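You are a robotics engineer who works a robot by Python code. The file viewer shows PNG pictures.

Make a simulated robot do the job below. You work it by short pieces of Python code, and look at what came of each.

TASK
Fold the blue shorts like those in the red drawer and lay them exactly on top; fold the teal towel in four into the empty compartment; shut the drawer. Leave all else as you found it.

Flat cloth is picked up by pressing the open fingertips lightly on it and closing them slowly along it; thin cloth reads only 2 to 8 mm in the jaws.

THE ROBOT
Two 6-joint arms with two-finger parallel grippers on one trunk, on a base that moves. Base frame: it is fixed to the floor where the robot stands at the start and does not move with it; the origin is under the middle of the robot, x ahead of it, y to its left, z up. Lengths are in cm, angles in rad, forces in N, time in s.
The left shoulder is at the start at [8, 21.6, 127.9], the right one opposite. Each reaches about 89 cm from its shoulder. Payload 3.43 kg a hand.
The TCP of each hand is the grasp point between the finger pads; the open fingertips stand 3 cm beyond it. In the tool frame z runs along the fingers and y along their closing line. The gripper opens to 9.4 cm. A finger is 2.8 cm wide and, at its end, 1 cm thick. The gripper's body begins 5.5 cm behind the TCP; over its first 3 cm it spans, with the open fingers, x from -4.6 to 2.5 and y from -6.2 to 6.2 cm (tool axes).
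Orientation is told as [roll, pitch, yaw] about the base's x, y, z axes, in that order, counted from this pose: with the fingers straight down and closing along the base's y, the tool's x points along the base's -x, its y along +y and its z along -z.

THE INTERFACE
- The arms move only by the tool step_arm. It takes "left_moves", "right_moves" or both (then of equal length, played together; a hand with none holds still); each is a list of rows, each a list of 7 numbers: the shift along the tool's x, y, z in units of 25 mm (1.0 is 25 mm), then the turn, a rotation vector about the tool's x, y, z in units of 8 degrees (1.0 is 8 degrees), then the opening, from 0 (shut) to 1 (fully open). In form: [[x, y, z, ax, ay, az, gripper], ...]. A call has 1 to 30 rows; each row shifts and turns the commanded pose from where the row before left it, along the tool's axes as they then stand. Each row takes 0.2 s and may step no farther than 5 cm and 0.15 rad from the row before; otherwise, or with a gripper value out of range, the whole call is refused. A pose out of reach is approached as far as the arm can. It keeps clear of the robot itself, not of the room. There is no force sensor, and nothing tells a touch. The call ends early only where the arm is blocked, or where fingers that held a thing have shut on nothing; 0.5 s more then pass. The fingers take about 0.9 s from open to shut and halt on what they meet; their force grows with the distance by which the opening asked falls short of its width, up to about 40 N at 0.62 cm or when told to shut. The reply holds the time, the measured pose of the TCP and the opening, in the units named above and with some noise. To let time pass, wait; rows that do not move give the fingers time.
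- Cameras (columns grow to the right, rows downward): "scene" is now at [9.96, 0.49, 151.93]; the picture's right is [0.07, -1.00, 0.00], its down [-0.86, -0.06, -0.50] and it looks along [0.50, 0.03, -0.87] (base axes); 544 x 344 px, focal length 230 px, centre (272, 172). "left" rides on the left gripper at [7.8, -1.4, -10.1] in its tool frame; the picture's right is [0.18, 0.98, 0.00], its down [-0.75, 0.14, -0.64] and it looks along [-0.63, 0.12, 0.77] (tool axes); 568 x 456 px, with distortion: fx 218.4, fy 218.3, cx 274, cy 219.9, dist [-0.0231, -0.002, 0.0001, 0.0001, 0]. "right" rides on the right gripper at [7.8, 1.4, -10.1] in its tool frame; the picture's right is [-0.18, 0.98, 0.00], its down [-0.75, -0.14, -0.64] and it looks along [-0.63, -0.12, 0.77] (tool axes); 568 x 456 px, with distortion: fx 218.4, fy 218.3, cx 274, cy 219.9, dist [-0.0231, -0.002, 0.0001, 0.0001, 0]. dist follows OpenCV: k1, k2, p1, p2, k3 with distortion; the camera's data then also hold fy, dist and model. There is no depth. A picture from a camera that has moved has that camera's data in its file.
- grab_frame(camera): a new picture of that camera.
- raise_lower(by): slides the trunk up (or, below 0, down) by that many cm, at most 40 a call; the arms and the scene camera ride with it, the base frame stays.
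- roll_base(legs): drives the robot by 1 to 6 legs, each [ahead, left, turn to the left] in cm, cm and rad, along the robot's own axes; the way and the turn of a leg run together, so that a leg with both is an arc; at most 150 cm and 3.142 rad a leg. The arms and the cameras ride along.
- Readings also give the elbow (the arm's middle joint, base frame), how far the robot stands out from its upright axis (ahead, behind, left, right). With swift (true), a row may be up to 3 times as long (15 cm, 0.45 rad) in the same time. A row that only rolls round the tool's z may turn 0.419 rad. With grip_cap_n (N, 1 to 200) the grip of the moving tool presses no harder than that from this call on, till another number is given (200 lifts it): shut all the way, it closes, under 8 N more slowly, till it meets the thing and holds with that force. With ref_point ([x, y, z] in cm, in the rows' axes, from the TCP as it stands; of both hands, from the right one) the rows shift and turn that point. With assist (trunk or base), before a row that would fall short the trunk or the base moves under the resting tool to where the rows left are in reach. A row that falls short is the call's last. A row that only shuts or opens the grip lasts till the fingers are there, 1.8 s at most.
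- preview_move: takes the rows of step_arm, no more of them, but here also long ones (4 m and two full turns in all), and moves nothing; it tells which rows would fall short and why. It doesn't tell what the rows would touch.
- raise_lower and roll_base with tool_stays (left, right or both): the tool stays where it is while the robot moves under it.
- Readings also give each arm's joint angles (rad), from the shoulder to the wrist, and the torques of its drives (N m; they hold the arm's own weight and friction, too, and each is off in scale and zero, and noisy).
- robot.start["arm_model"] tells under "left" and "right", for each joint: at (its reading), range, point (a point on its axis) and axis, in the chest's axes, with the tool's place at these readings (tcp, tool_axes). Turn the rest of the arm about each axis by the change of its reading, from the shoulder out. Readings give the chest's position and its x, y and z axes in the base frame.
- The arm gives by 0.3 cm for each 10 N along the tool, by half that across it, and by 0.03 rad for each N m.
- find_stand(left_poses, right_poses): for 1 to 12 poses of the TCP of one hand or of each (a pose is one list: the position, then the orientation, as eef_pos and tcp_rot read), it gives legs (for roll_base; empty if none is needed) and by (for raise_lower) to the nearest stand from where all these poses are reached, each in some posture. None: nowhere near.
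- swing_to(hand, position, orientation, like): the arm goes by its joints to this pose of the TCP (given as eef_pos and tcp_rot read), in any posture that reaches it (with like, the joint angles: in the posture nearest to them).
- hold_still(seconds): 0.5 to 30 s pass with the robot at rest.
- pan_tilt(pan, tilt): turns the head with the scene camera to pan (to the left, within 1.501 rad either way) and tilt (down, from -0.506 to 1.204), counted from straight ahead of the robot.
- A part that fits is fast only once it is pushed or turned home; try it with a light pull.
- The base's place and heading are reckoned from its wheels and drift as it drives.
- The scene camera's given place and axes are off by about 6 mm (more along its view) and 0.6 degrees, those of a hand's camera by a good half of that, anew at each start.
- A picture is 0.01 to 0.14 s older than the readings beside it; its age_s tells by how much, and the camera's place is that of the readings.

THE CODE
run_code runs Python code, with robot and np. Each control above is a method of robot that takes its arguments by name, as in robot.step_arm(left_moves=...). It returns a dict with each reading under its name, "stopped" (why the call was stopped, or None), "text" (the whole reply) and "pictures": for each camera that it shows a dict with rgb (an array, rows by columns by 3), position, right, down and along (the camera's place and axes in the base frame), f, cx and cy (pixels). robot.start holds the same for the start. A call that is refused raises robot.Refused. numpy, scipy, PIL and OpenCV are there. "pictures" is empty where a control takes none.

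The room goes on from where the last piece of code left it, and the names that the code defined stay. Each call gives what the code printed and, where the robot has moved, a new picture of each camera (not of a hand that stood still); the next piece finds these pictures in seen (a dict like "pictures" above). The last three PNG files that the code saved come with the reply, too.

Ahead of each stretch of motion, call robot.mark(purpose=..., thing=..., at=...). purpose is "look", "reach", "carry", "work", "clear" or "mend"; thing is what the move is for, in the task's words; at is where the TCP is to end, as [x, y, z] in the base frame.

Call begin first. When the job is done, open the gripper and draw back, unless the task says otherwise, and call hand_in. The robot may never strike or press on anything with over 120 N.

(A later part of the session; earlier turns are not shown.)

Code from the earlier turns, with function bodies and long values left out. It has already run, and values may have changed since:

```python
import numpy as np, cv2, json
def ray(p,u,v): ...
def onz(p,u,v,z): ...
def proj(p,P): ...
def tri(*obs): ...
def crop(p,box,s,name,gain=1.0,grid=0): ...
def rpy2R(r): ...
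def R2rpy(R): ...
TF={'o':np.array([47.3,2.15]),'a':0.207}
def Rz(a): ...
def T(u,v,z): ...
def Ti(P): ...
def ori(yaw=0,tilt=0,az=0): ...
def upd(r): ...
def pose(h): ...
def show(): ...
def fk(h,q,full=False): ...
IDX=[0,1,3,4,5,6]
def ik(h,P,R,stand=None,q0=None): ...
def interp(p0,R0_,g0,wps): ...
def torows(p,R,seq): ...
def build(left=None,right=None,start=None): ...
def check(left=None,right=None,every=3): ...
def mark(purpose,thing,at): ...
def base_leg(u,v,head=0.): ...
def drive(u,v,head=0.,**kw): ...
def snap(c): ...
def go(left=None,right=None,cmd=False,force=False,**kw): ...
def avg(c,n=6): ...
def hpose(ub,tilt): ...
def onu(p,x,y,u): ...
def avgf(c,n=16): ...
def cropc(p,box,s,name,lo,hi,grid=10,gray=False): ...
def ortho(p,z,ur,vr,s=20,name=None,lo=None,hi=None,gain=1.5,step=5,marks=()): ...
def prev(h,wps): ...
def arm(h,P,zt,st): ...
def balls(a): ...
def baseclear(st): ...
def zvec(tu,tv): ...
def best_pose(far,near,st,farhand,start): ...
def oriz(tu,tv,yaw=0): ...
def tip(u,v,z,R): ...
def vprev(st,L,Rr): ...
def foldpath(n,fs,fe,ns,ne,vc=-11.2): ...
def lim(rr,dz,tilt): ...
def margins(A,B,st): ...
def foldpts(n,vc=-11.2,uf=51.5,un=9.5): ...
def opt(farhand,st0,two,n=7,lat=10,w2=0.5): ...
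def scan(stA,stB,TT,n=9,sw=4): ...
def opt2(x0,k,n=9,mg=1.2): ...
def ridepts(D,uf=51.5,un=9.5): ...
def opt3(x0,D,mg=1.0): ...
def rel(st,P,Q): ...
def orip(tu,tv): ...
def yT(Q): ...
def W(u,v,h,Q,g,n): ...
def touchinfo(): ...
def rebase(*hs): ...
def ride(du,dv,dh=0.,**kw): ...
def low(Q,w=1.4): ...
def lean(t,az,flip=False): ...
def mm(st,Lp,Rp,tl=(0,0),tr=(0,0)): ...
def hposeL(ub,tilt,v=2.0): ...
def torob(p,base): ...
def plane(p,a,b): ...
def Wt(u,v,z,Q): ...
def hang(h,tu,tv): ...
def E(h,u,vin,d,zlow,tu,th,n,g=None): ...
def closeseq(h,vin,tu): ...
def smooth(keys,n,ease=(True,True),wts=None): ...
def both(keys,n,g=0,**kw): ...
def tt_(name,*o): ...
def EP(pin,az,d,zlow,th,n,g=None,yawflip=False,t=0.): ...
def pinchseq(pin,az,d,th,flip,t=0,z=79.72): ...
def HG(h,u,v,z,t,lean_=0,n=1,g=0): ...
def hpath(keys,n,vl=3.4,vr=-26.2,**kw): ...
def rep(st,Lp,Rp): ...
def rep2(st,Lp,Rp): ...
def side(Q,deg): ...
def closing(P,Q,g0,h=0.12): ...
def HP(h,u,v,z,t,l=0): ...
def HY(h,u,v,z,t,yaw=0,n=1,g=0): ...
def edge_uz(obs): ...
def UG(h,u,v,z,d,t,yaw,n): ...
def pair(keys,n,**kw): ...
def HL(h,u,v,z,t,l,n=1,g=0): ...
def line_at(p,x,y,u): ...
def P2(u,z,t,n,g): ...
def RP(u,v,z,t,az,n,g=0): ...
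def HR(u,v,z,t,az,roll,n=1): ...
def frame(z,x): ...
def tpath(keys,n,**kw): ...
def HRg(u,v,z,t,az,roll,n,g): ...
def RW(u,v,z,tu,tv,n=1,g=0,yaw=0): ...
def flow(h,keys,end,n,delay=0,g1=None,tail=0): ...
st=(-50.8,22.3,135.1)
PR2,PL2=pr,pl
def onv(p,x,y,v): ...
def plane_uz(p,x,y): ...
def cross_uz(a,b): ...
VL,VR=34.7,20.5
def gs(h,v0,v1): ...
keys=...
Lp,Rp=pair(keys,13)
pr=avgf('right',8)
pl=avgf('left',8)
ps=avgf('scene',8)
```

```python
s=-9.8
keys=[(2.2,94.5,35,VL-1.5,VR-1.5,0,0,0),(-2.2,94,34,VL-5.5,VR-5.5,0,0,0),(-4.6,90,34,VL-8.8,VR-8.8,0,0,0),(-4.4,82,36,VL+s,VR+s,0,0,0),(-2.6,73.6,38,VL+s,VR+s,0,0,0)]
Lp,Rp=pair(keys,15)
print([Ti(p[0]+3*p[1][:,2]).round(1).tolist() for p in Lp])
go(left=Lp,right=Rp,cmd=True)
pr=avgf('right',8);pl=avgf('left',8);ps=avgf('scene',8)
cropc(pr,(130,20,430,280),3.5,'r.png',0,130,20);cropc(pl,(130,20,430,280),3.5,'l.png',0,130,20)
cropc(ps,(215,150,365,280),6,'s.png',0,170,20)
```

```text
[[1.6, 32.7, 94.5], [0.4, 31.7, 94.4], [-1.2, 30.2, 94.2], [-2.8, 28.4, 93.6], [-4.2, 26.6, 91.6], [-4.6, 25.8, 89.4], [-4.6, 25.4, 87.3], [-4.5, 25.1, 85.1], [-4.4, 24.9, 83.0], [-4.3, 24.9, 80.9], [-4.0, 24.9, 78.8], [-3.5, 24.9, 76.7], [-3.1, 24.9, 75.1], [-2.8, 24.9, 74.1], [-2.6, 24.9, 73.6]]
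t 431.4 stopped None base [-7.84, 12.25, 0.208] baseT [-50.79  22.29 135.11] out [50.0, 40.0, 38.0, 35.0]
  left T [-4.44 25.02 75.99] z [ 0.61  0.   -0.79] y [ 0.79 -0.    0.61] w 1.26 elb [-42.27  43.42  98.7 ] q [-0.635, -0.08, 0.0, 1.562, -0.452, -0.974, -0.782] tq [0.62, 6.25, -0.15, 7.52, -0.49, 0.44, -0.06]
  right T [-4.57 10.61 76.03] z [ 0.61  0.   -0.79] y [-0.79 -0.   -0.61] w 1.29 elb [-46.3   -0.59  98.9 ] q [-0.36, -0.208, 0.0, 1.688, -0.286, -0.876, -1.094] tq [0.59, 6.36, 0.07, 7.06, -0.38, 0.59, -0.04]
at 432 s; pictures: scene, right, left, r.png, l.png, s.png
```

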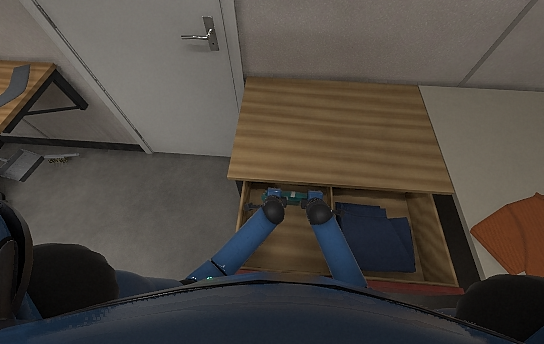

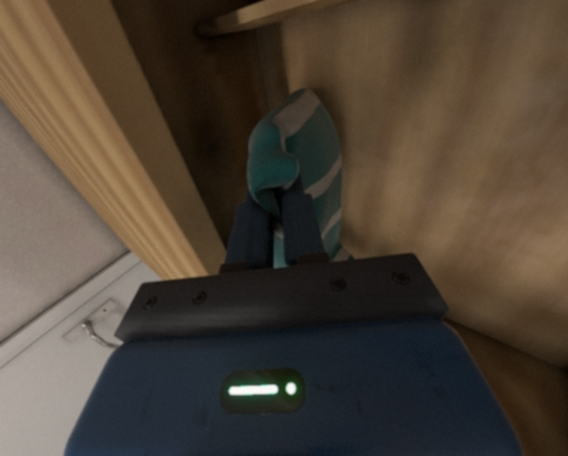

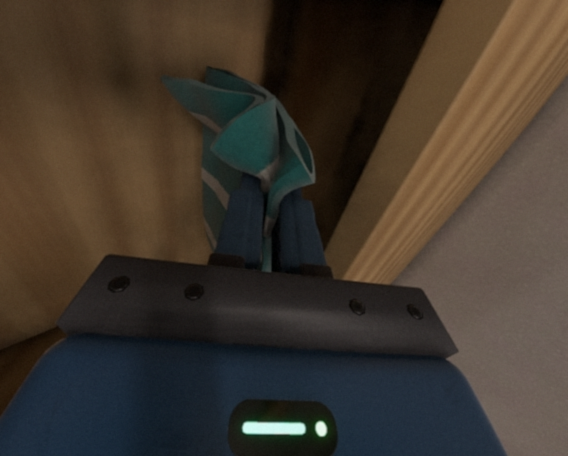

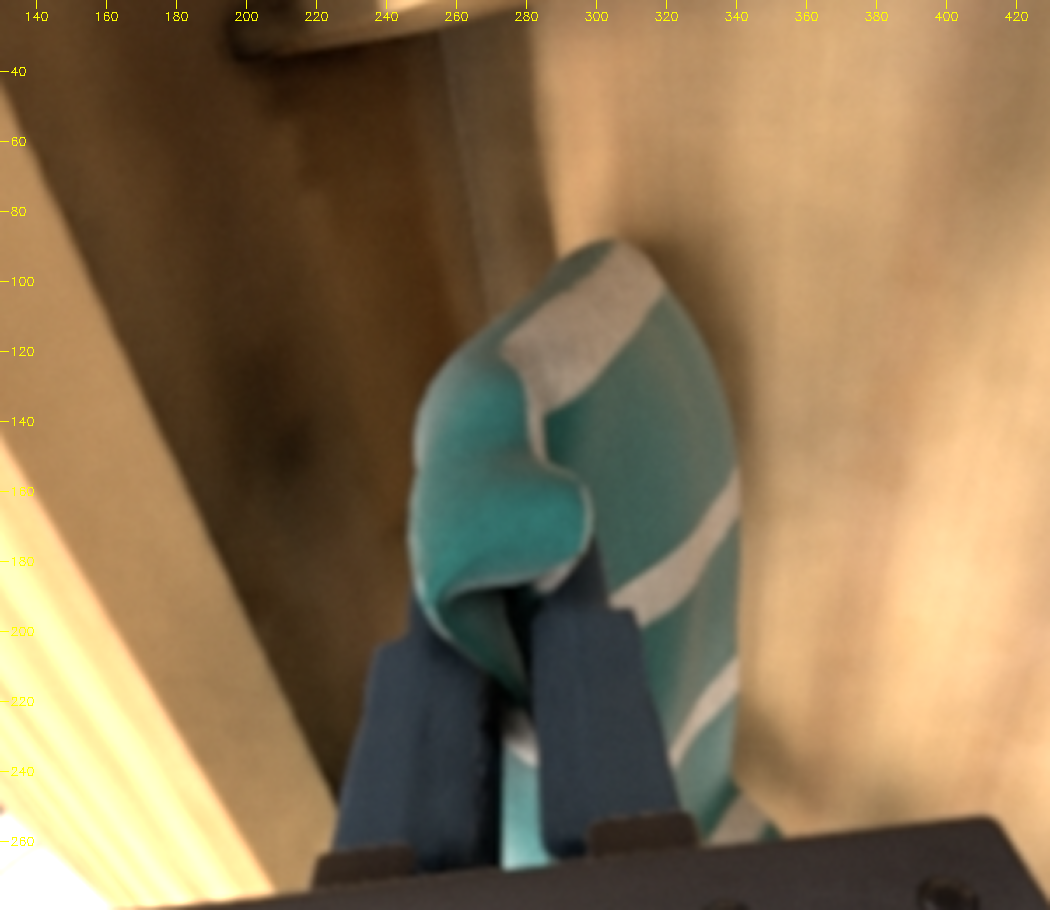

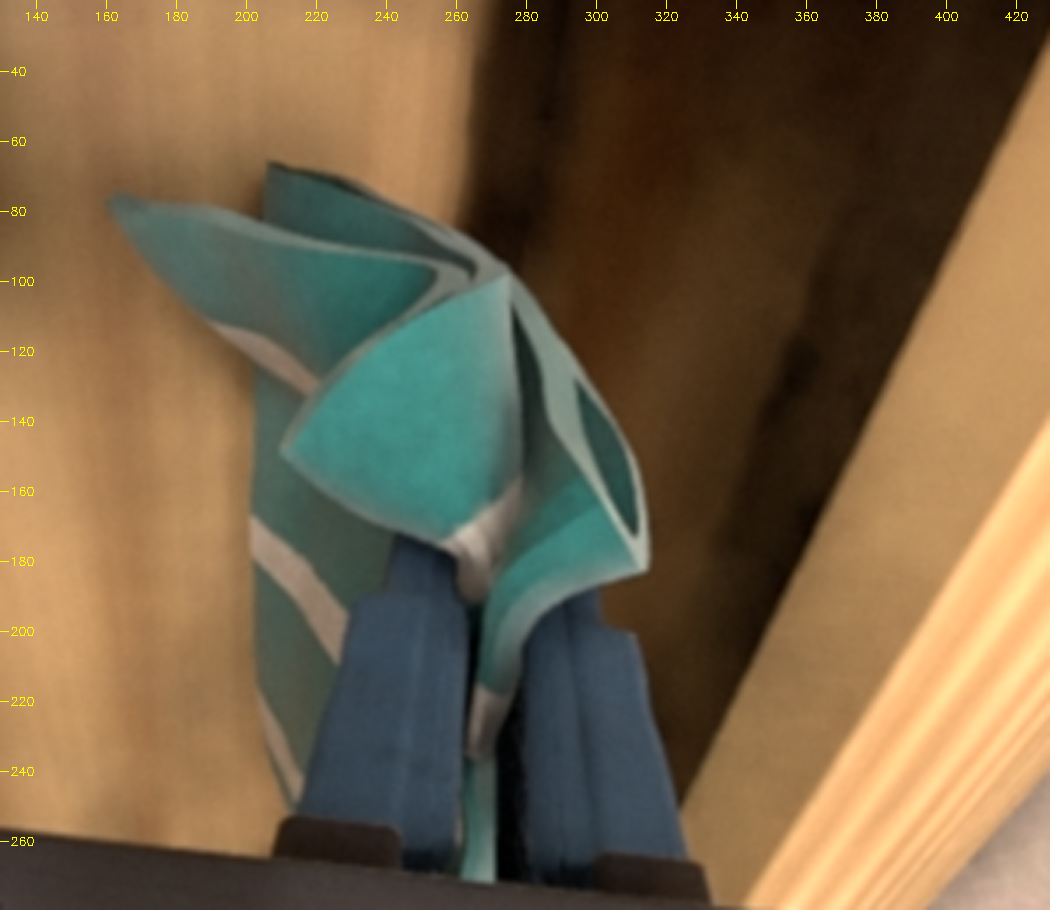

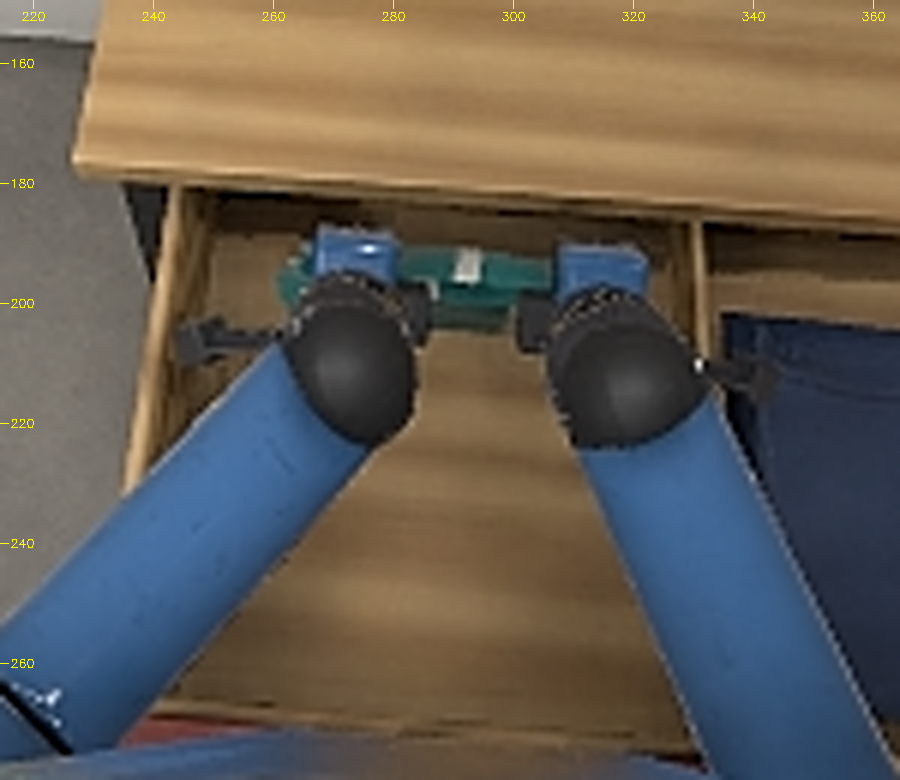

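```python
cropc(PR2,(300,0,560,300),3,'r.png',0,110,20)
print('back floor edge',edge_uz([(PR2,397,100),(pr,284,60)]),edge_uz([(PR2,397,100),(pl,265,50)]))
print('bottom edge',[(Ti(a[0]),a[1]) for a in [tri((pl,201,167),(pr,340,215)),tri((pl,203,215),(pr,340,160))]])
print('divider end',[(z,Ti(onz(pr,200,27,z))) for z in (72,72.7,73.5)])
```

```text
back floor edge [-3.51 71.71] [-3.3  71.51]
bottom edge [(array([-3.05, 21.04, 63.  ]), [0.25, 0.25]), (array([-2.72, 13.88, 62.42]), [0.25, 0.25])]
divider end [(72, array([ 2.13,  1.22, 72.  ])), (72.7, array([ 1.26,  1.31, 72.7 ])), (73.5, array([ 0.25,  1.41, 73.5 ]))]
at 432 s; pictures: r.png
```

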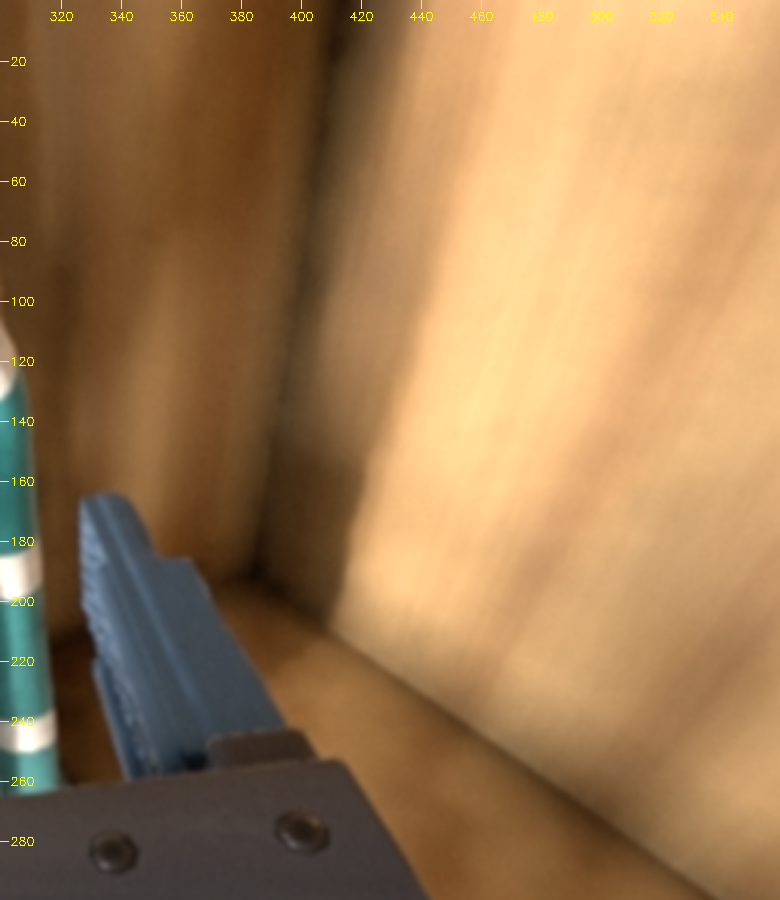

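```python
vl,vr=VL+s,VR+s
keys=[(-2.6,73.6,38,vl,vr,0,0,0),(-4.2,71.9,38,vl+.1,vr+.1,0,0,0),(-7.6,70.2,37,vl+.3,vr+.3,0,0,0),(-11.6,67.7,34,vl+.5,vr+.5,0,0,0),(-14.4,65.4,30,vl+.6,vr+.6,0,0,0),(-15.6,63.9,28,vl+.6,vr+.6,0,0,0)]
Lp,Rp=pair(keys,14)
rep2(st,Lp[-1][:2],Rp[-1][:2])
go(left=Lp,right=Rp,cmd=True);touchinfo()
pr=avgf('right',8);pl=avgf('left',8);ps=avgf('scene',8)
cropc(pr,(130,20,430,280),3.5,'r.png',0,130,20);cropc(pl,(130,20,430,280),3.5,'l.png',0,130,20)
cropc(ps,(215,150,365,280),6,'s.png',0,170,20)
```

```text
{'arms': 1.2} every row is in reach
  off right [-0.22 -0.13  0.04]
t 434.8 stopped None base [-7.84, 12.25, 0.208] baseT [-50.82  22.28 135.11] out [37.0, 40.0, 38.0, 35.0]
  left T [-17.08  25.63  66.64] z [ 0.48 -0.   -0.88] y [0.88 0.   0.48] w 1.26 elb [-45.79  47.12  99.  ] q [-0.852, -0.22, 0.0, 1.445, -0.459, -0.93, -0.501] tq [0.77, 2.69, -0.19, 6.27, -0.48, -0.06, 0.01]
  right T [-17.23  11.17  66.59] z [ 0.47 -0.   -0.88] y [-0.88 -0.   -0.47] w 1.29 elb [-50.34  -4.24  99.9 ] q [-0.579, -0.356, 0.0, 1.548, -0.374, -0.812, -0.778] tq [0.63, 1.82, 0.1, 6.32, -0.28, -0.05, -0.05]
    left lag [-0.07  0.13  0.09] tip z 64.00 tq 2.69 6.27 -0.06
    right lag [-0.22 -0.13  0.04] tip z 63.94 tq 1.82 6.32 -0.05
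at 435 s; pictures: scene, right, left, r.png, l.png, s.png
```

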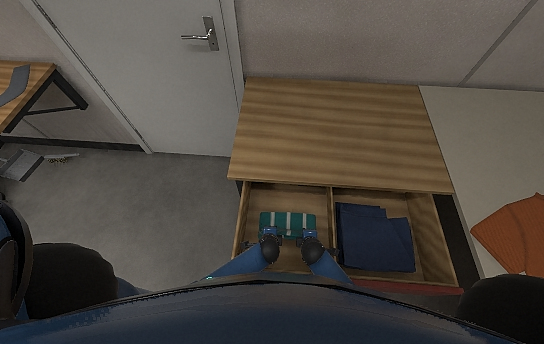

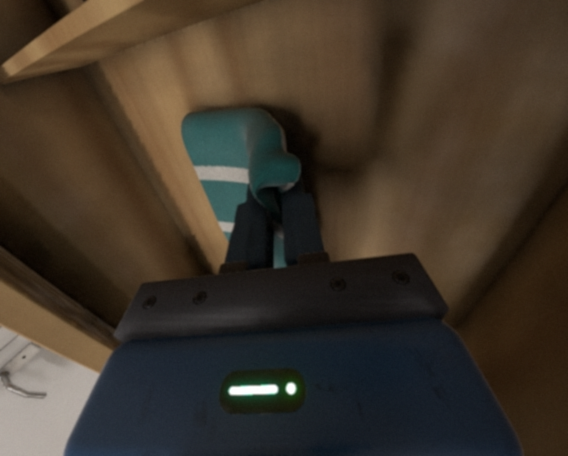

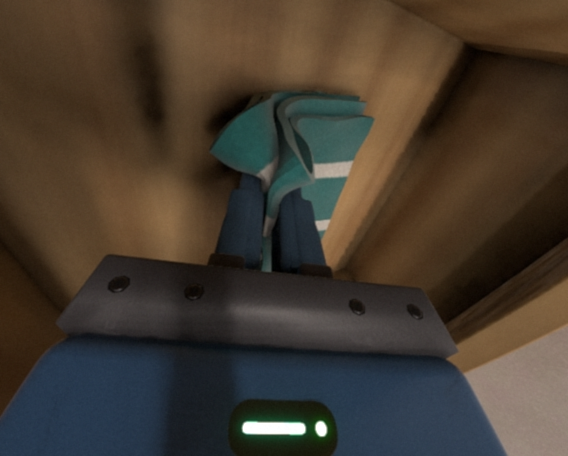

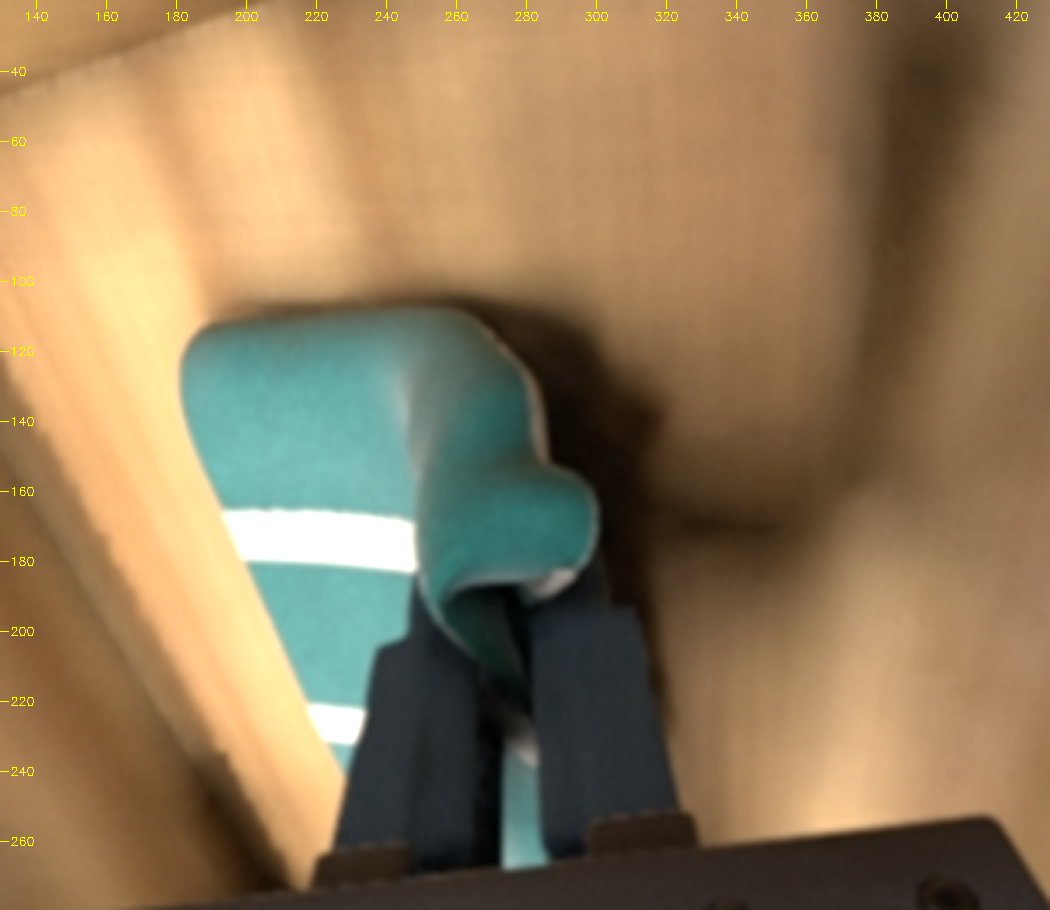

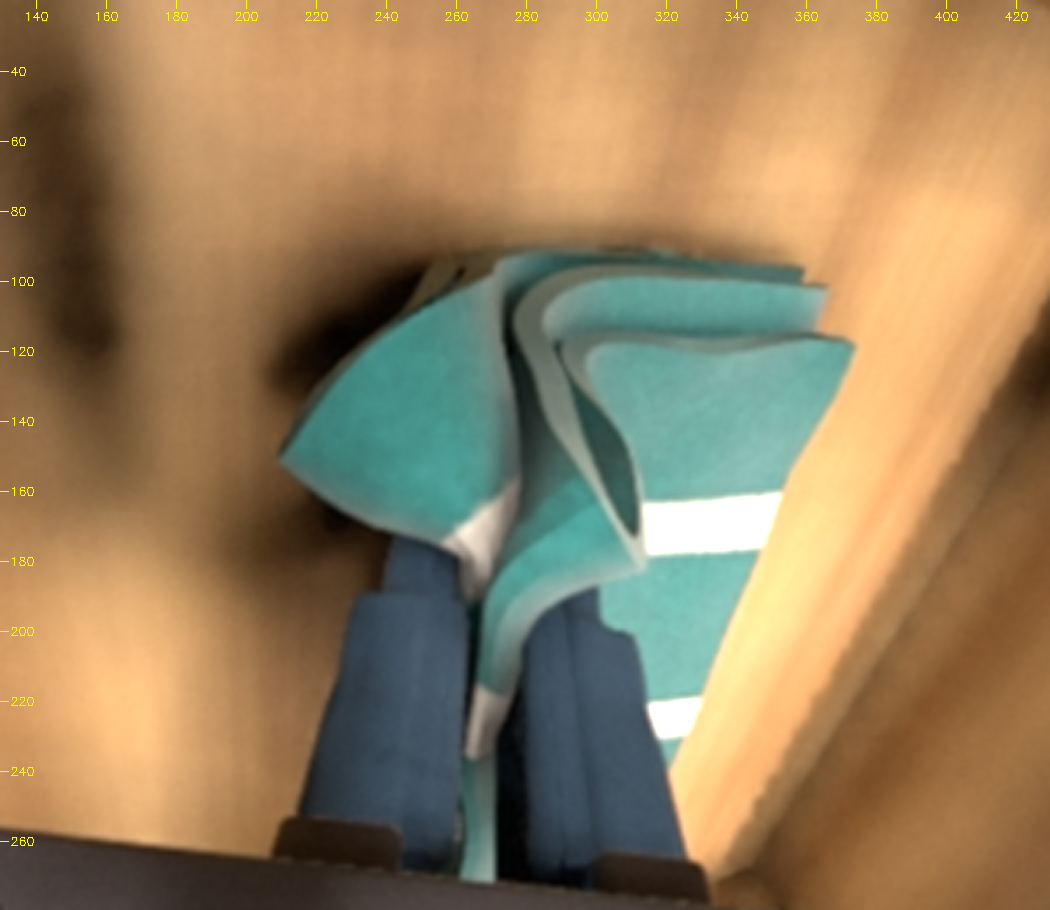

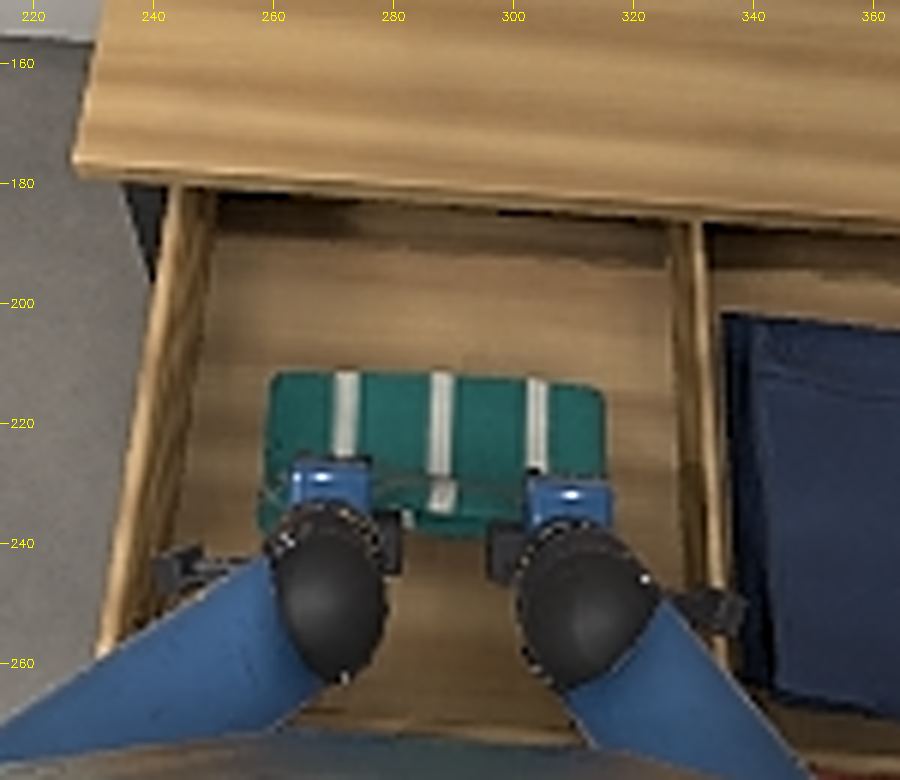

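```python
cropc(pr,(400,100,568,400),3,'r.png',0,90,20);cropc(pl,(0,150,168,400),3,'l.png',0,90,20)
for z in (61,61.5,62):
    print(z,'R',Ti(onz(pr,470,297,z)),Ti(onz(pr,555,190,z)),'L',Ti(onz(pl,10,228,z)),Ti(onz(pl,60,298,z)))
print('stripe far end',[(Ti(a[0]),a[1]) for a in [tri((pl,330,219),(pr,222,232)),tri((pl,327,229),(pr,218,221)),tri((pl,353,160),(pr,231,262))]])
```

```text
61 R [-29.91  21.35  61.  ] [-30.3   11.24  61.  ] L [-30.48  22.91  61.  ] [-30.75  15.65  61.  ]
61.5 R [-29.67  20.7   61.5 ] [-30.04  10.96  61.5 ] L [-30.22  23.29  61.5 ] [-30.47  16.3   61.5 ]
62 R [-29.43  20.05  62.  ] [-29.79  10.67  62.  ] L [-29.95  23.67  62.  ] [-30.2   16.94  62.  ]
stripe far end [(array([-6.41, 19.24, 62.73]), [0.01, 0.01]), (array([-6.27, 17.69, 62.67]), [0.14, 0.14]), (array([-5.23, 25.73, 62.02]), [0.47, 0.47])]
at 435 s; pictures: r.png, l.png
```

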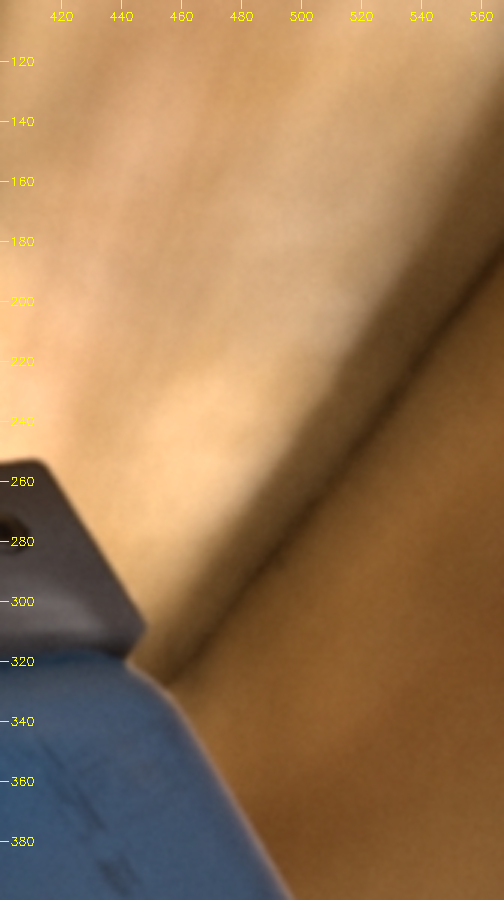

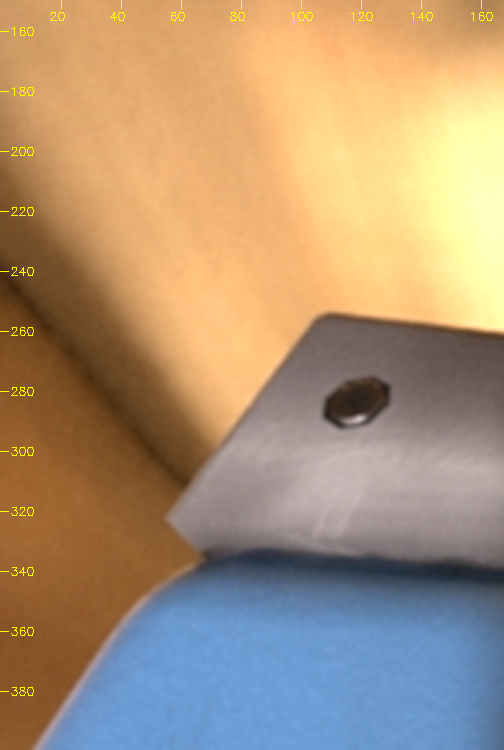

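```python
vl,vr=VL+s+.6,VR+s+.6
K=[(-15.65,63.9,28,2.8),(-15.8,63.95,27.5,4.2),(-16.2,64.0,26,4.8),(-17.0,64.05,22,4.8),(-18.1,64.05,17,4.8),(-19.3,64.1,11,4.8),(-20.5,64.3,6,4.8),(-21.3,65.1,3,4.8),(-21.4,67.3,3,4.8),(-21.0,70,5,4.8),(-20.7,71.5,6,4.8)]
Lp=[HY('left',u,vl,z,t,0,1,d/9.4) for u,z,t,d in K];Rp=[HY('right',u,vr,z,t,0,1,d/9.4) for u,z,t,d in K]
for i in (4,7,10): rep2(st,Lp[i][:2],Rp[i][:2])
mark('clear','teal towel',Lp[-1][0])
go(left=Lp,right=Rp,cmd=True)
pr=avgf('right',8);pl=avgf('left',8);ps=avgf('scene',8)
cropc(pr,(100,20,400,280),3.5,'r.png',0,130,20);cropc(pl,(150,20,450,280),3.5,'l.png',0,130,20)
cropc(ps,(215,150,365,280),6,'s.png',0,170,20)
```

```text
{'arms': 1.2} every row is in reach
{'arms': 1.2} every row is in reach
{'arms': 1.2} every row is in reach
  off left [-0.06  0.23  0.1 ]
t 438.4 stopped None base [-7.84, 12.25, 0.208] baseT [-50.8   22.29 135.11] out [34.0, 40.0, 38.0, 35.0]
  left T [-21.08  25.73  74.58] z [ 0.1  -0.   -0.99] y [ 0.99 -0.    0.1 ] w 4.82 elb [-46.59  47.18  99.  ] q [-0.749, -0.237, 0.0, 1.798, -0.07, -1.482, -0.826] tq [0.38, 4.29, -0.24, 6.59, -0.22, 0.31, 0.02]
  right T [-21.17  11.13  74.58] z [ 0.1   0.   -0.99] y [-0.99 -0.   -0.1 ] w 4.79 elb [-51.16  -3.76 100.  ] q [-0.482, -0.37, 0.0, 1.899, -0.047, -1.436, -1.08] tq [0.03, 3.15, 0.28, 6.6, -0.08, 0.15, 0.0]
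at 438 s; pictures: scene, right, left, r.png, l.png, s.png
```

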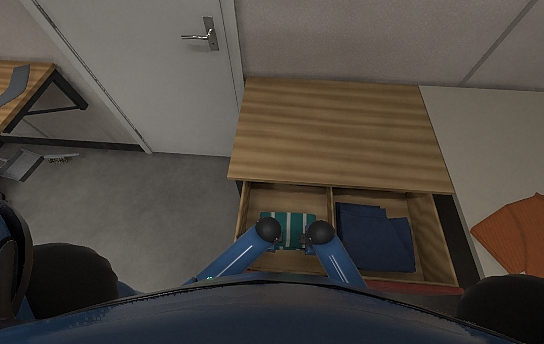

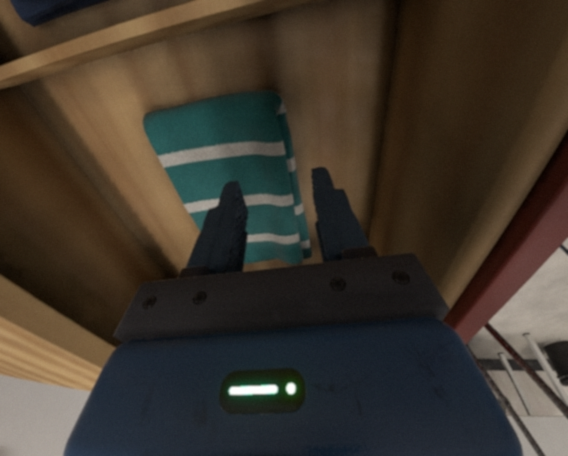

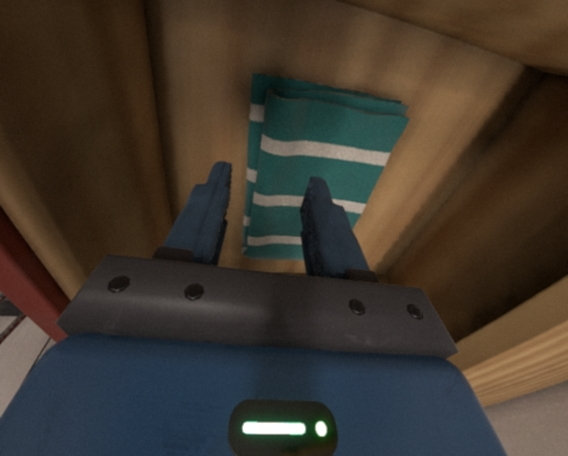

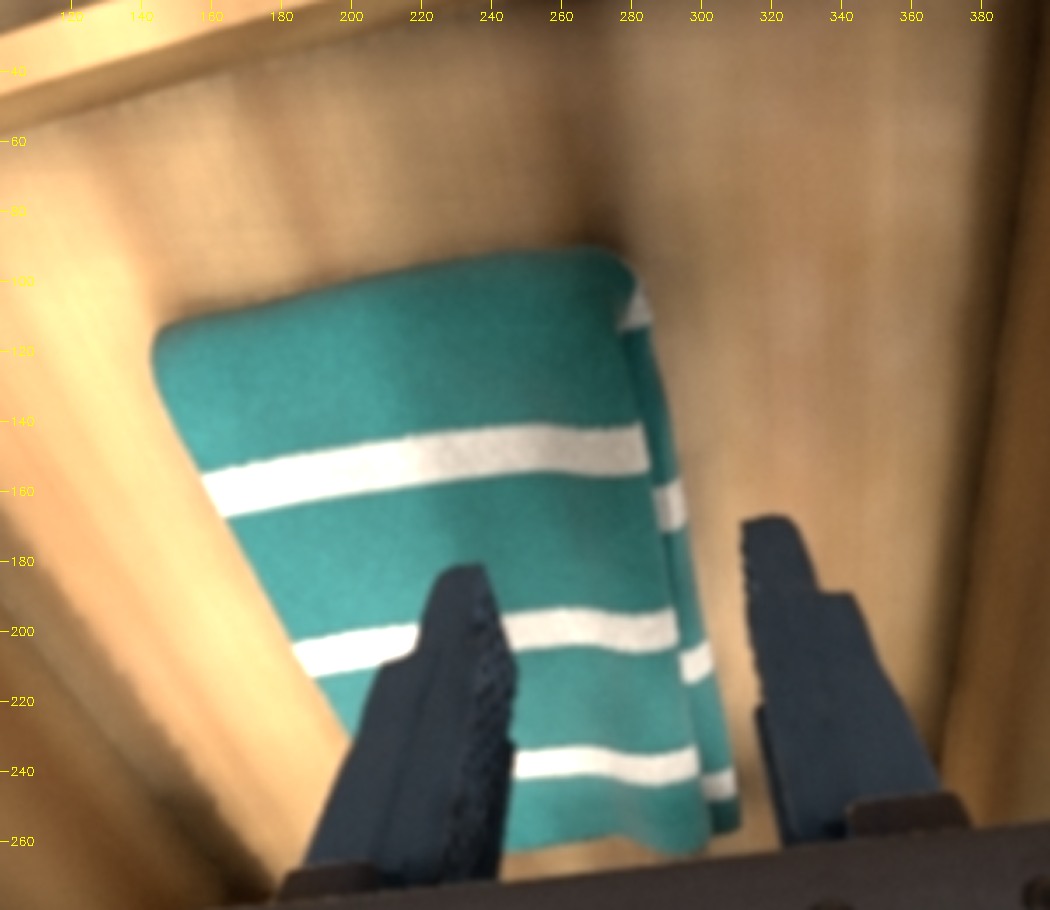

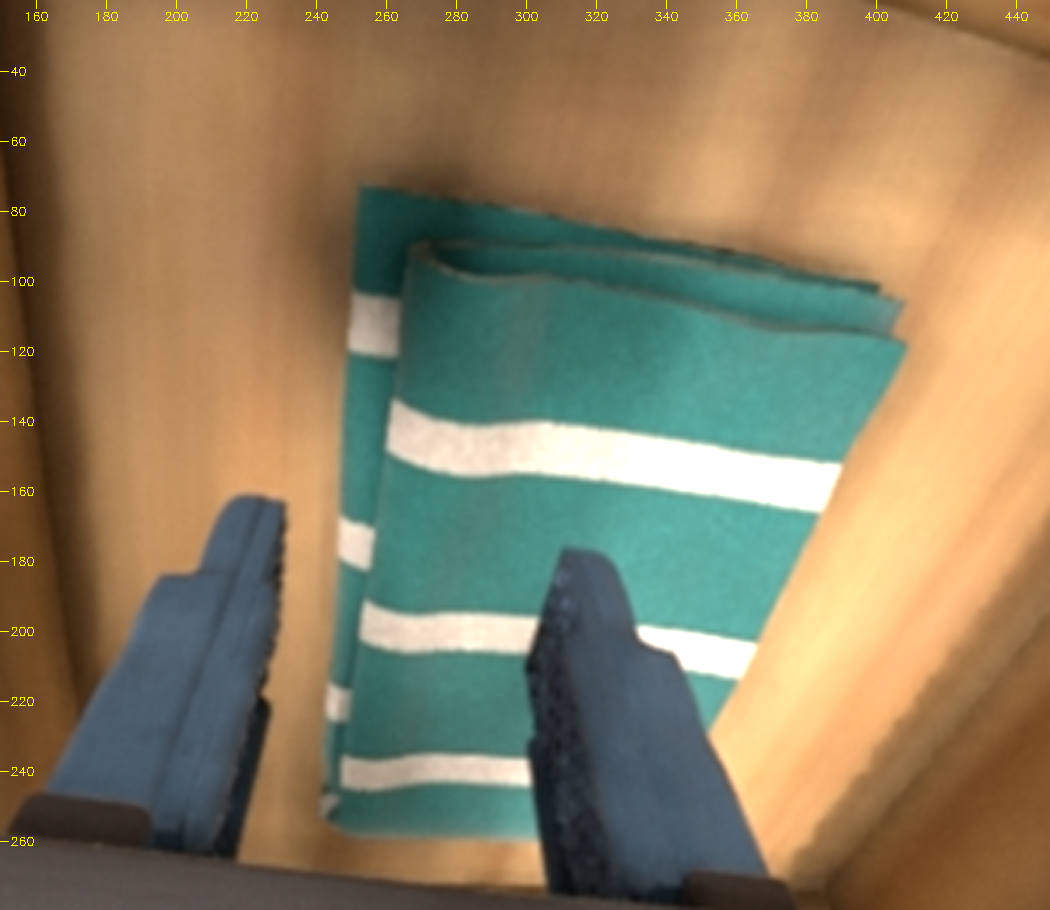

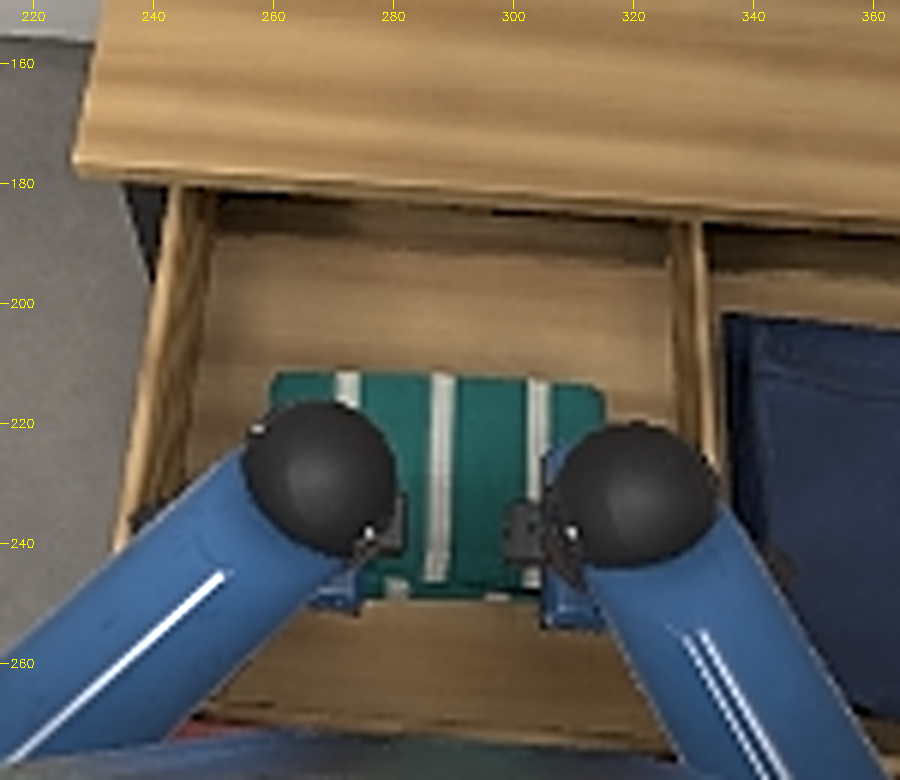

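```python
for k,v in list(globals().items()):
    if isinstance(v,dict) and 'rgb' in v and 'position' in v:
        print(k,v['rgb'].shape[:2],Ti(v['position']).round(0),(Rz(-TF['a'])@v['along']).round(2))
print(TF,Ti(np.array([0,0,0.])))
print(robot.start['text'][:1500])
```

```text
p (456, 568) [-17.  13.  85.] [ 0.76  0.63 -0.14]
sc (344, 544) [-36.   7. 152.] [ 0.49 -0.07 -0.87]
R0 (456, 568) [-18.  -4.  89.] [ 0.59 -0.25 -0.77]
L0 (456, 568) [ 2. 26. 94.] [ 0.64 -0.02 -0.77]
sc1 (344, 544) [-59.   6. 152.] [ 0.5   0.03 -0.87]
L1 (456, 568) [-26.  33.  94.] [ 0.64  0.11 -0.76]
sc2 (344, 544) [-59.   6. 152.] [ 0.5   0.03 -0.87]
sc3 (344, 544) [-59.   6. 152.] [ 0.5   0.03 -0.87]
L3 (456, 568) [-16.   4.  94.] [ 0.12 -0.63 -0.77]
R4 (456, 568) [-44.  -7.  78.] [ 0.59  0.62 -0.51]
La (456, 568) [ 38.  11. 102.] [ 0.93 -0.18 -0.33]
Ra (456, 568) [ -2.   7. 103.] [ 0.85  0.22 -0.48]
Sa (344, 544) [-28.  21. 152.] [ 0.38 -0.32 -0.87]
Lb (456, 568) [39. 11. 94.] [ 0.93 -0.18 -0.33]
Rb (456, 568) [-2.  7. 95.] [ 0.85  0.22 -0.48]
Sb (344, 544) [-27.  21. 144.] [ 0.38 -0.32 -0.87]
Lc (456, 568) [38.  9. 91.] [ 0.87 -0.15 -0.47]
Rc (456, 568) [-0. 16. 93.] [ 0.76  0.17 -0.63]
Ld (456, 568) [17.  8. 94.] [ 0.39 -0.51 -0.77]
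Rd (456, 568) [ 29. -33.  94.] [-0.    0.64 -0.77]
Se (344, 544) [-27.  21. 144.] [ 0.38 -0.32 -0.87]
Sf (344, 544) [-27.   2. 144.] [ 0.38 -0.32 -0.87]
Lf (456, 568) [ 28. -26.  93.] [ 0.52 -0.83 -0.22]
Rf (456, 568) [  8. -33.  95.] [ 0.44 -0.83 -0.35]
Sg (344, 544) [-54. -13. 144.] [ 0.5   0.03 -0.87]
Rg (456, 568) [ -5. -14.  95.] [ 0.89 -0.29 -0.35]
Lh (456, 568) [-45.  12.  84.] [ 0.41 -0.63 -0.66]
Sh (344, 544) [-54. -12. 144.] [ 0.5   0.03 -0.87]
Li (456, 568) [-44.  10.  79.] [ 0.46 -0.63 -0.63]
pl (456, 568) [-24.  33.  84.] [ 0.2  -0.63 -0.75]
Lj (456, 568) [ 23.  -3. 116.] [ 0.35 -0.84 -0.42]
Rj (456, 568) [ 23. -47. 116.] [ 0.35  0.83 -0.43]
Sj (344, 544) [-39. -22. 155.] [ 0.5   0.03 -0.87]
Lk (456, 568) [ 16. -12.  94.] [ 0.83  0.02 -0.55]
Rk (456, 568) [ 16. -39.  94.] [ 0.81 -0.02 -0.58]
Sk (344, 544) [-49. -14. 160.] [ 0.5   0.04 -0.87]
Sm (344, 544) [-49. -14. 160.] [ 0.5   0.04 -0.87]
Ln (456, 568) [ 13.   8. 103.] [ 0.75 -0.21 -0.62]
Rn (456, 568) [ 17. -28. 103.] [ 0.78  0.21 -0.6 ]
Sn (344, 544) [-25. -10. 160.] [ 0.5   0.04 -0.87]
ps (344, 544) [-41.  23. 159.] [ 0.5   0.04 -0.87]
pr (456, 568) [-24.   3.  84.] [ 0.2   0.63 -0.75]
pl0 (456, 568) [-23.  -6.  92.] [ 0.69 -0.71 -0.12]
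pr0 (456, 568) [-24. -37.  92.] [ 0.73  0.68 -0.13]
plA (456, 568) [  6.  -2. 106.] [ 0.4  -0.67 -0.62]
prA (456, 568) [  6. -33. 106.] [ 0.4   0.65 -0.65]
prB (456, 568) [-21. -38.  93.] [ 0.73  0.63 -0.25]
plB (456, 568) [-13.  -3.  82.] [ 0.73 -0.68 -0.04]
prC (456, 568) [-13. -38.  82.] [ 0.77  0.63 -0.04]
pl2 (456, 568) [ -7.  52. 106.] [ 0.56 -0.71 -0.42]
pr2 (456, 568) [-14. -38.  82.] [ 0.77  0.63 -0.04]
ps2 (344, 544) [-41.  23. 152.] [ 0.5   0.04 -0.87]
l (456, 568) [ -1.  52. 113.] [ 0.4  -0.87 -0.28]
r_ (456, 568) [ 20.  10. 143.] [-0.52  0.57 -0.63]
PR1 (456, 568) [-9. 43. 97.] [ 0.86 -0.17 -0.48]
PR2 (456, 568) [-17.  13.  85.] [ 0.76  0.63 -0.14]
PL2 (456, 568) [-17.  43.  85.] [ 0.76 -0.64 -0.14]
{'o': array([46.69,  0.9 ]), 'a': 0.207} [-45.88   8.72   0.  ]
t: 0.0
left_eef_pos: [51.32, 28.49, 83.73]
left_tcp_rot: [0.0, -0.002, 0.0]
left_gripper_width: 9.41
left_joint angles: [0.159, 0.279, 0.0, 1.733, 0.0, -2.009, -0.159]
left_joint torques: [0.01, 12.48, -0.28, 6.53, -0.03, 0.13, 0.0]
left_elbow: [21.4, 23.7, 94.1]
right_eef_pos: [38.01, -8.43, 78.79]
right_tcp_rot: [-0.002, 0.002, 0.0]
right_gripper_width: 9.41
right_joint angles: [-0.414, -0.052, 0.0, 1.986, 0.0, -1.936, 0.412]
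right_joint torques: [0.02, 8.42, 0.04, 6.72, 0.0, -0.01, -0.01]
right_elbow: [9.6, -20.8, 91.5]
trunk travel left (down, up): [-61.0, 23.0]
robot x, y, heading: [-0.15, 0.01, 0.001]
stands out: [56.0, 33.0, 35.0, 31.0]
chest position: [0.02, -0.0, 127.88]
chest axes: [[1.0, 0.0, -0.0002], [0.0, 1.0, 0.0], [0.0002, 0.0, 1.0]]
head pan, tilt: [0.07, 1.049]
at 438 s; pictures: none, as the robot has not moved
```

```python
st2=(-62,14.5,135.1);du,dv=st2[0]+50.8,st2[1]-22.3
def hposeR(ub,tilt,v=-2.5,z=69.8):
    R=ori(90,tilt);return T(ub,v,z)-1.2*R[:,2],R
eL=HY('left',-14,45,90,24,0,1,4.8/9.4);eR=HY('right',-24.3,5.3,83,24,0,1,0.38)
Lpark=HY('left',-14+du,45+dv,90,24)
for nm,Rp_ in [('over',HY('right',-24.3+du,5.3+dv,83,24)),('bar',hposeR(-38,25)),('mid',hposeR(-20,38)),('shut',hposeR(-1,50))]:
    print(nm,end=' ');rep2(st2,Lpark[:2],Rp_[:2]);q,e,el,wr=ik('right',Rp_[0],Rp_[1],stand=st2);print('    ',round(e,2),q[IDX].round(2),el,wr)
Lp=flow('left',[(-19.5,25.8,79),(-17,33,86.5)],eL,13);Rp=flow('right',[(-20.3,10.6,77),(-22,8,81.5)],eR,11)
check(left=Lp,right=Rp,every=2)
```

```text
over {'Lq4': 2.3} every row is in reach
     0.0 [-0.47 -0.75  2.39 -0.19 -1.27 -1.08] [-73.51 -17.01 105.99] [-45.06  -2.5  104.47]
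bar {'Lq4': 2.3} every row is in reach
     0.0 [-0.59 -0.68  1.87 -0.32 -0.85 -0.81] [-70.59 -18.13 104.62] [-47.18  -2.5   89.46]
mid {'Lq4': 2.3} every row is in reach
     0.0 [-0.22 -0.33  1.61 -0.23 -0.64 -1.22] [-62.01  -8.84  99.62] [-33.37  -2.5   86.9 ]
shut {'Lq4': 2.3} every row is in reach
     0.0 [-0.12  0.15  1.01 -0.32 -0.31 -1.18] [-45.05  -5.94  99.83] [-17.63  -2.5   83.74]
left rows 13 max step 3.38 max turn 0.031
   1 [-20.76  25.53  76.99] err 0.00 q [-0.76 -0.24  1.87 -0.09 -1.54 -0.82] elb [-46.66  47.38  99.06] wr [-23.39  25.53  97.32]
   3 [-20.01  25.82  82.1 ] err 0.00 q [-0.76 -0.25  2.04 -0.13 -1.65 -0.83] elb [-46.91  47.62  99.11] wr [-23.75  25.82 102.26]
   5 [-18.78  29.34  87.01] err 0.00 q [-0.66 -0.3   2.22 -0.15 -1.72 -0.96] elb [-48.53  48.12  99.38] wr [-23.77  29.34 106.89]
   7 [-17.46  34.57  90.12] err 0.00 q [-0.46 -0.35  2.35 -0.13 -1.72 -1.16] elb [-51.07  47.82  99.83] wr [-23.69  34.57 109.65]
   9 [-16.18  40.2   92.1 ] err 0.00 q [-0.2  -0.39  2.43 -0.07 -1.67 -1.4 ] elb [-53.11  45.84 100.2 ] wr [-23.62  40.2  111.2 ]
   11 [-15.38  44.17  92.7 ] err 0.00 q [ 0.01 -0.4   2.44  0.01 -1.64 -1.58] elb [-53.5   43.75 100.26] wr [-23.57  44.17 111.5 ]
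   12 [-15.22  45.    92.74] err 0.00 q [ 0.05 -0.39  2.44  0.02 -1.63 -1.62] elb [-53.44  43.3  100.25] wr [-23.56  45.   111.47]
right rows 13 max step 1.97 max turn 0.039
   1 [-20.87  11.24  75.94] err 0.00 q [-0.5  -0.38  1.95 -0.06 -1.45 -1.06] elb [-51.44  -4.04 100.09] wr [-23.62  11.25  96.26]
   3 [-20.91  10.78  79.11] err 0.00 q [-0.51 -0.43  2.07 -0.1  -1.47 -1.05] elb [-52.83  -4.98 100.61] wr [-25.04  10.78  99.19]
   5 [-21.73   9.52  82.46] err 0.00 q [-0.51 -0.51  2.21 -0.14 -1.46 -1.05] elb [-55.16  -6.38 101.65] wr [-27.43   9.52 102.15]
   7 [-23.56   7.35  84.83] err 0.00 q [-0.5  -0.63  2.33 -0.17 -1.38 -1.06] elb [-58.77  -8.13 103.67] wr [-30.79   7.35 104.02]
   9 [-25.16   5.67  85.64] err 0.00 q [-0.48 -0.73  2.38 -0.19 -1.29 -1.07] elb [-61.64  -9.15 105.63] wr [-33.32   5.67 104.45]
   11 [-25.52   5.3   85.74] err 0.00 q [-0.47 -0.75  2.39 -0.2  -1.26 -1.07] elb [-62.27  -9.29 106.1 ] wr [-33.86   5.3  104.47]
   12 [-25.52   5.3   85.74] err 0.00 q [-0.47 -0.75  2.39 -0.2  -1.26 -1.07] elb [-62.27  -9.29 106.1 ] wr [-33.86   5.3  104.47]
every row is in reach
at 438 s; pictures: scene
```

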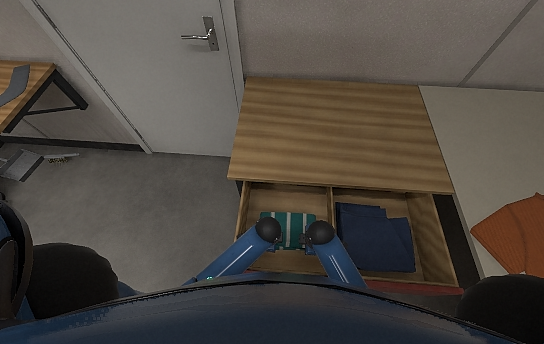

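```python
eL=HY('left',-12,45,89,24,0,1,4.8/9.4)
Lp=flow('left',[(-19.3,25.8,79),(-16.3,33,86)],eL,13)
mark('clear','teal towel',eR[0])
go(left=Lp,right=Rp,cmd=True)
pr=avgf('right',12);pl=avgf('left',12);ps=avgf('scene',16)
ortho(ps,63,(-32,8),(-40,40),13,'o.png');
ortho(pl,63,(-28,2),(0,38),24,'o2.png');
```

```text
t 441.4 stopped None base [-7.84, 12.25, 0.208] baseT [-50.8   22.29 135.11] out [42.0, 40.0, 38.0, 38.0]
  left T [-13.19  45.15  91.8 ] z [ 0.4  -0.   -0.92] y [ 0.92 -0.01  0.4 ] w 4.82 elb [-51.47  43.41  99.7 ] q [0.056, -0.339, 0.0, 2.372, 0.028, -1.62, -1.632] tq [0.04, 2.23, -0.34, 7.17, -0.13, 0.53, 0.04]
  right T [-25.66   5.16  85.84] z [ 0.4   0.   -0.92] y [-0.92 -0.   -0.4 ] w 3.61 elb [-62.51  -9.15 106.2 ] q [-0.457, -0.754, 0.0, 2.393, -0.188, -1.267, -1.087] tq [-0.19, -3.19, 0.28, 7.11, -0.25, 0.35, 0.01]
at 441 s; pictures: scene, right, left, o.png, o2.png
```

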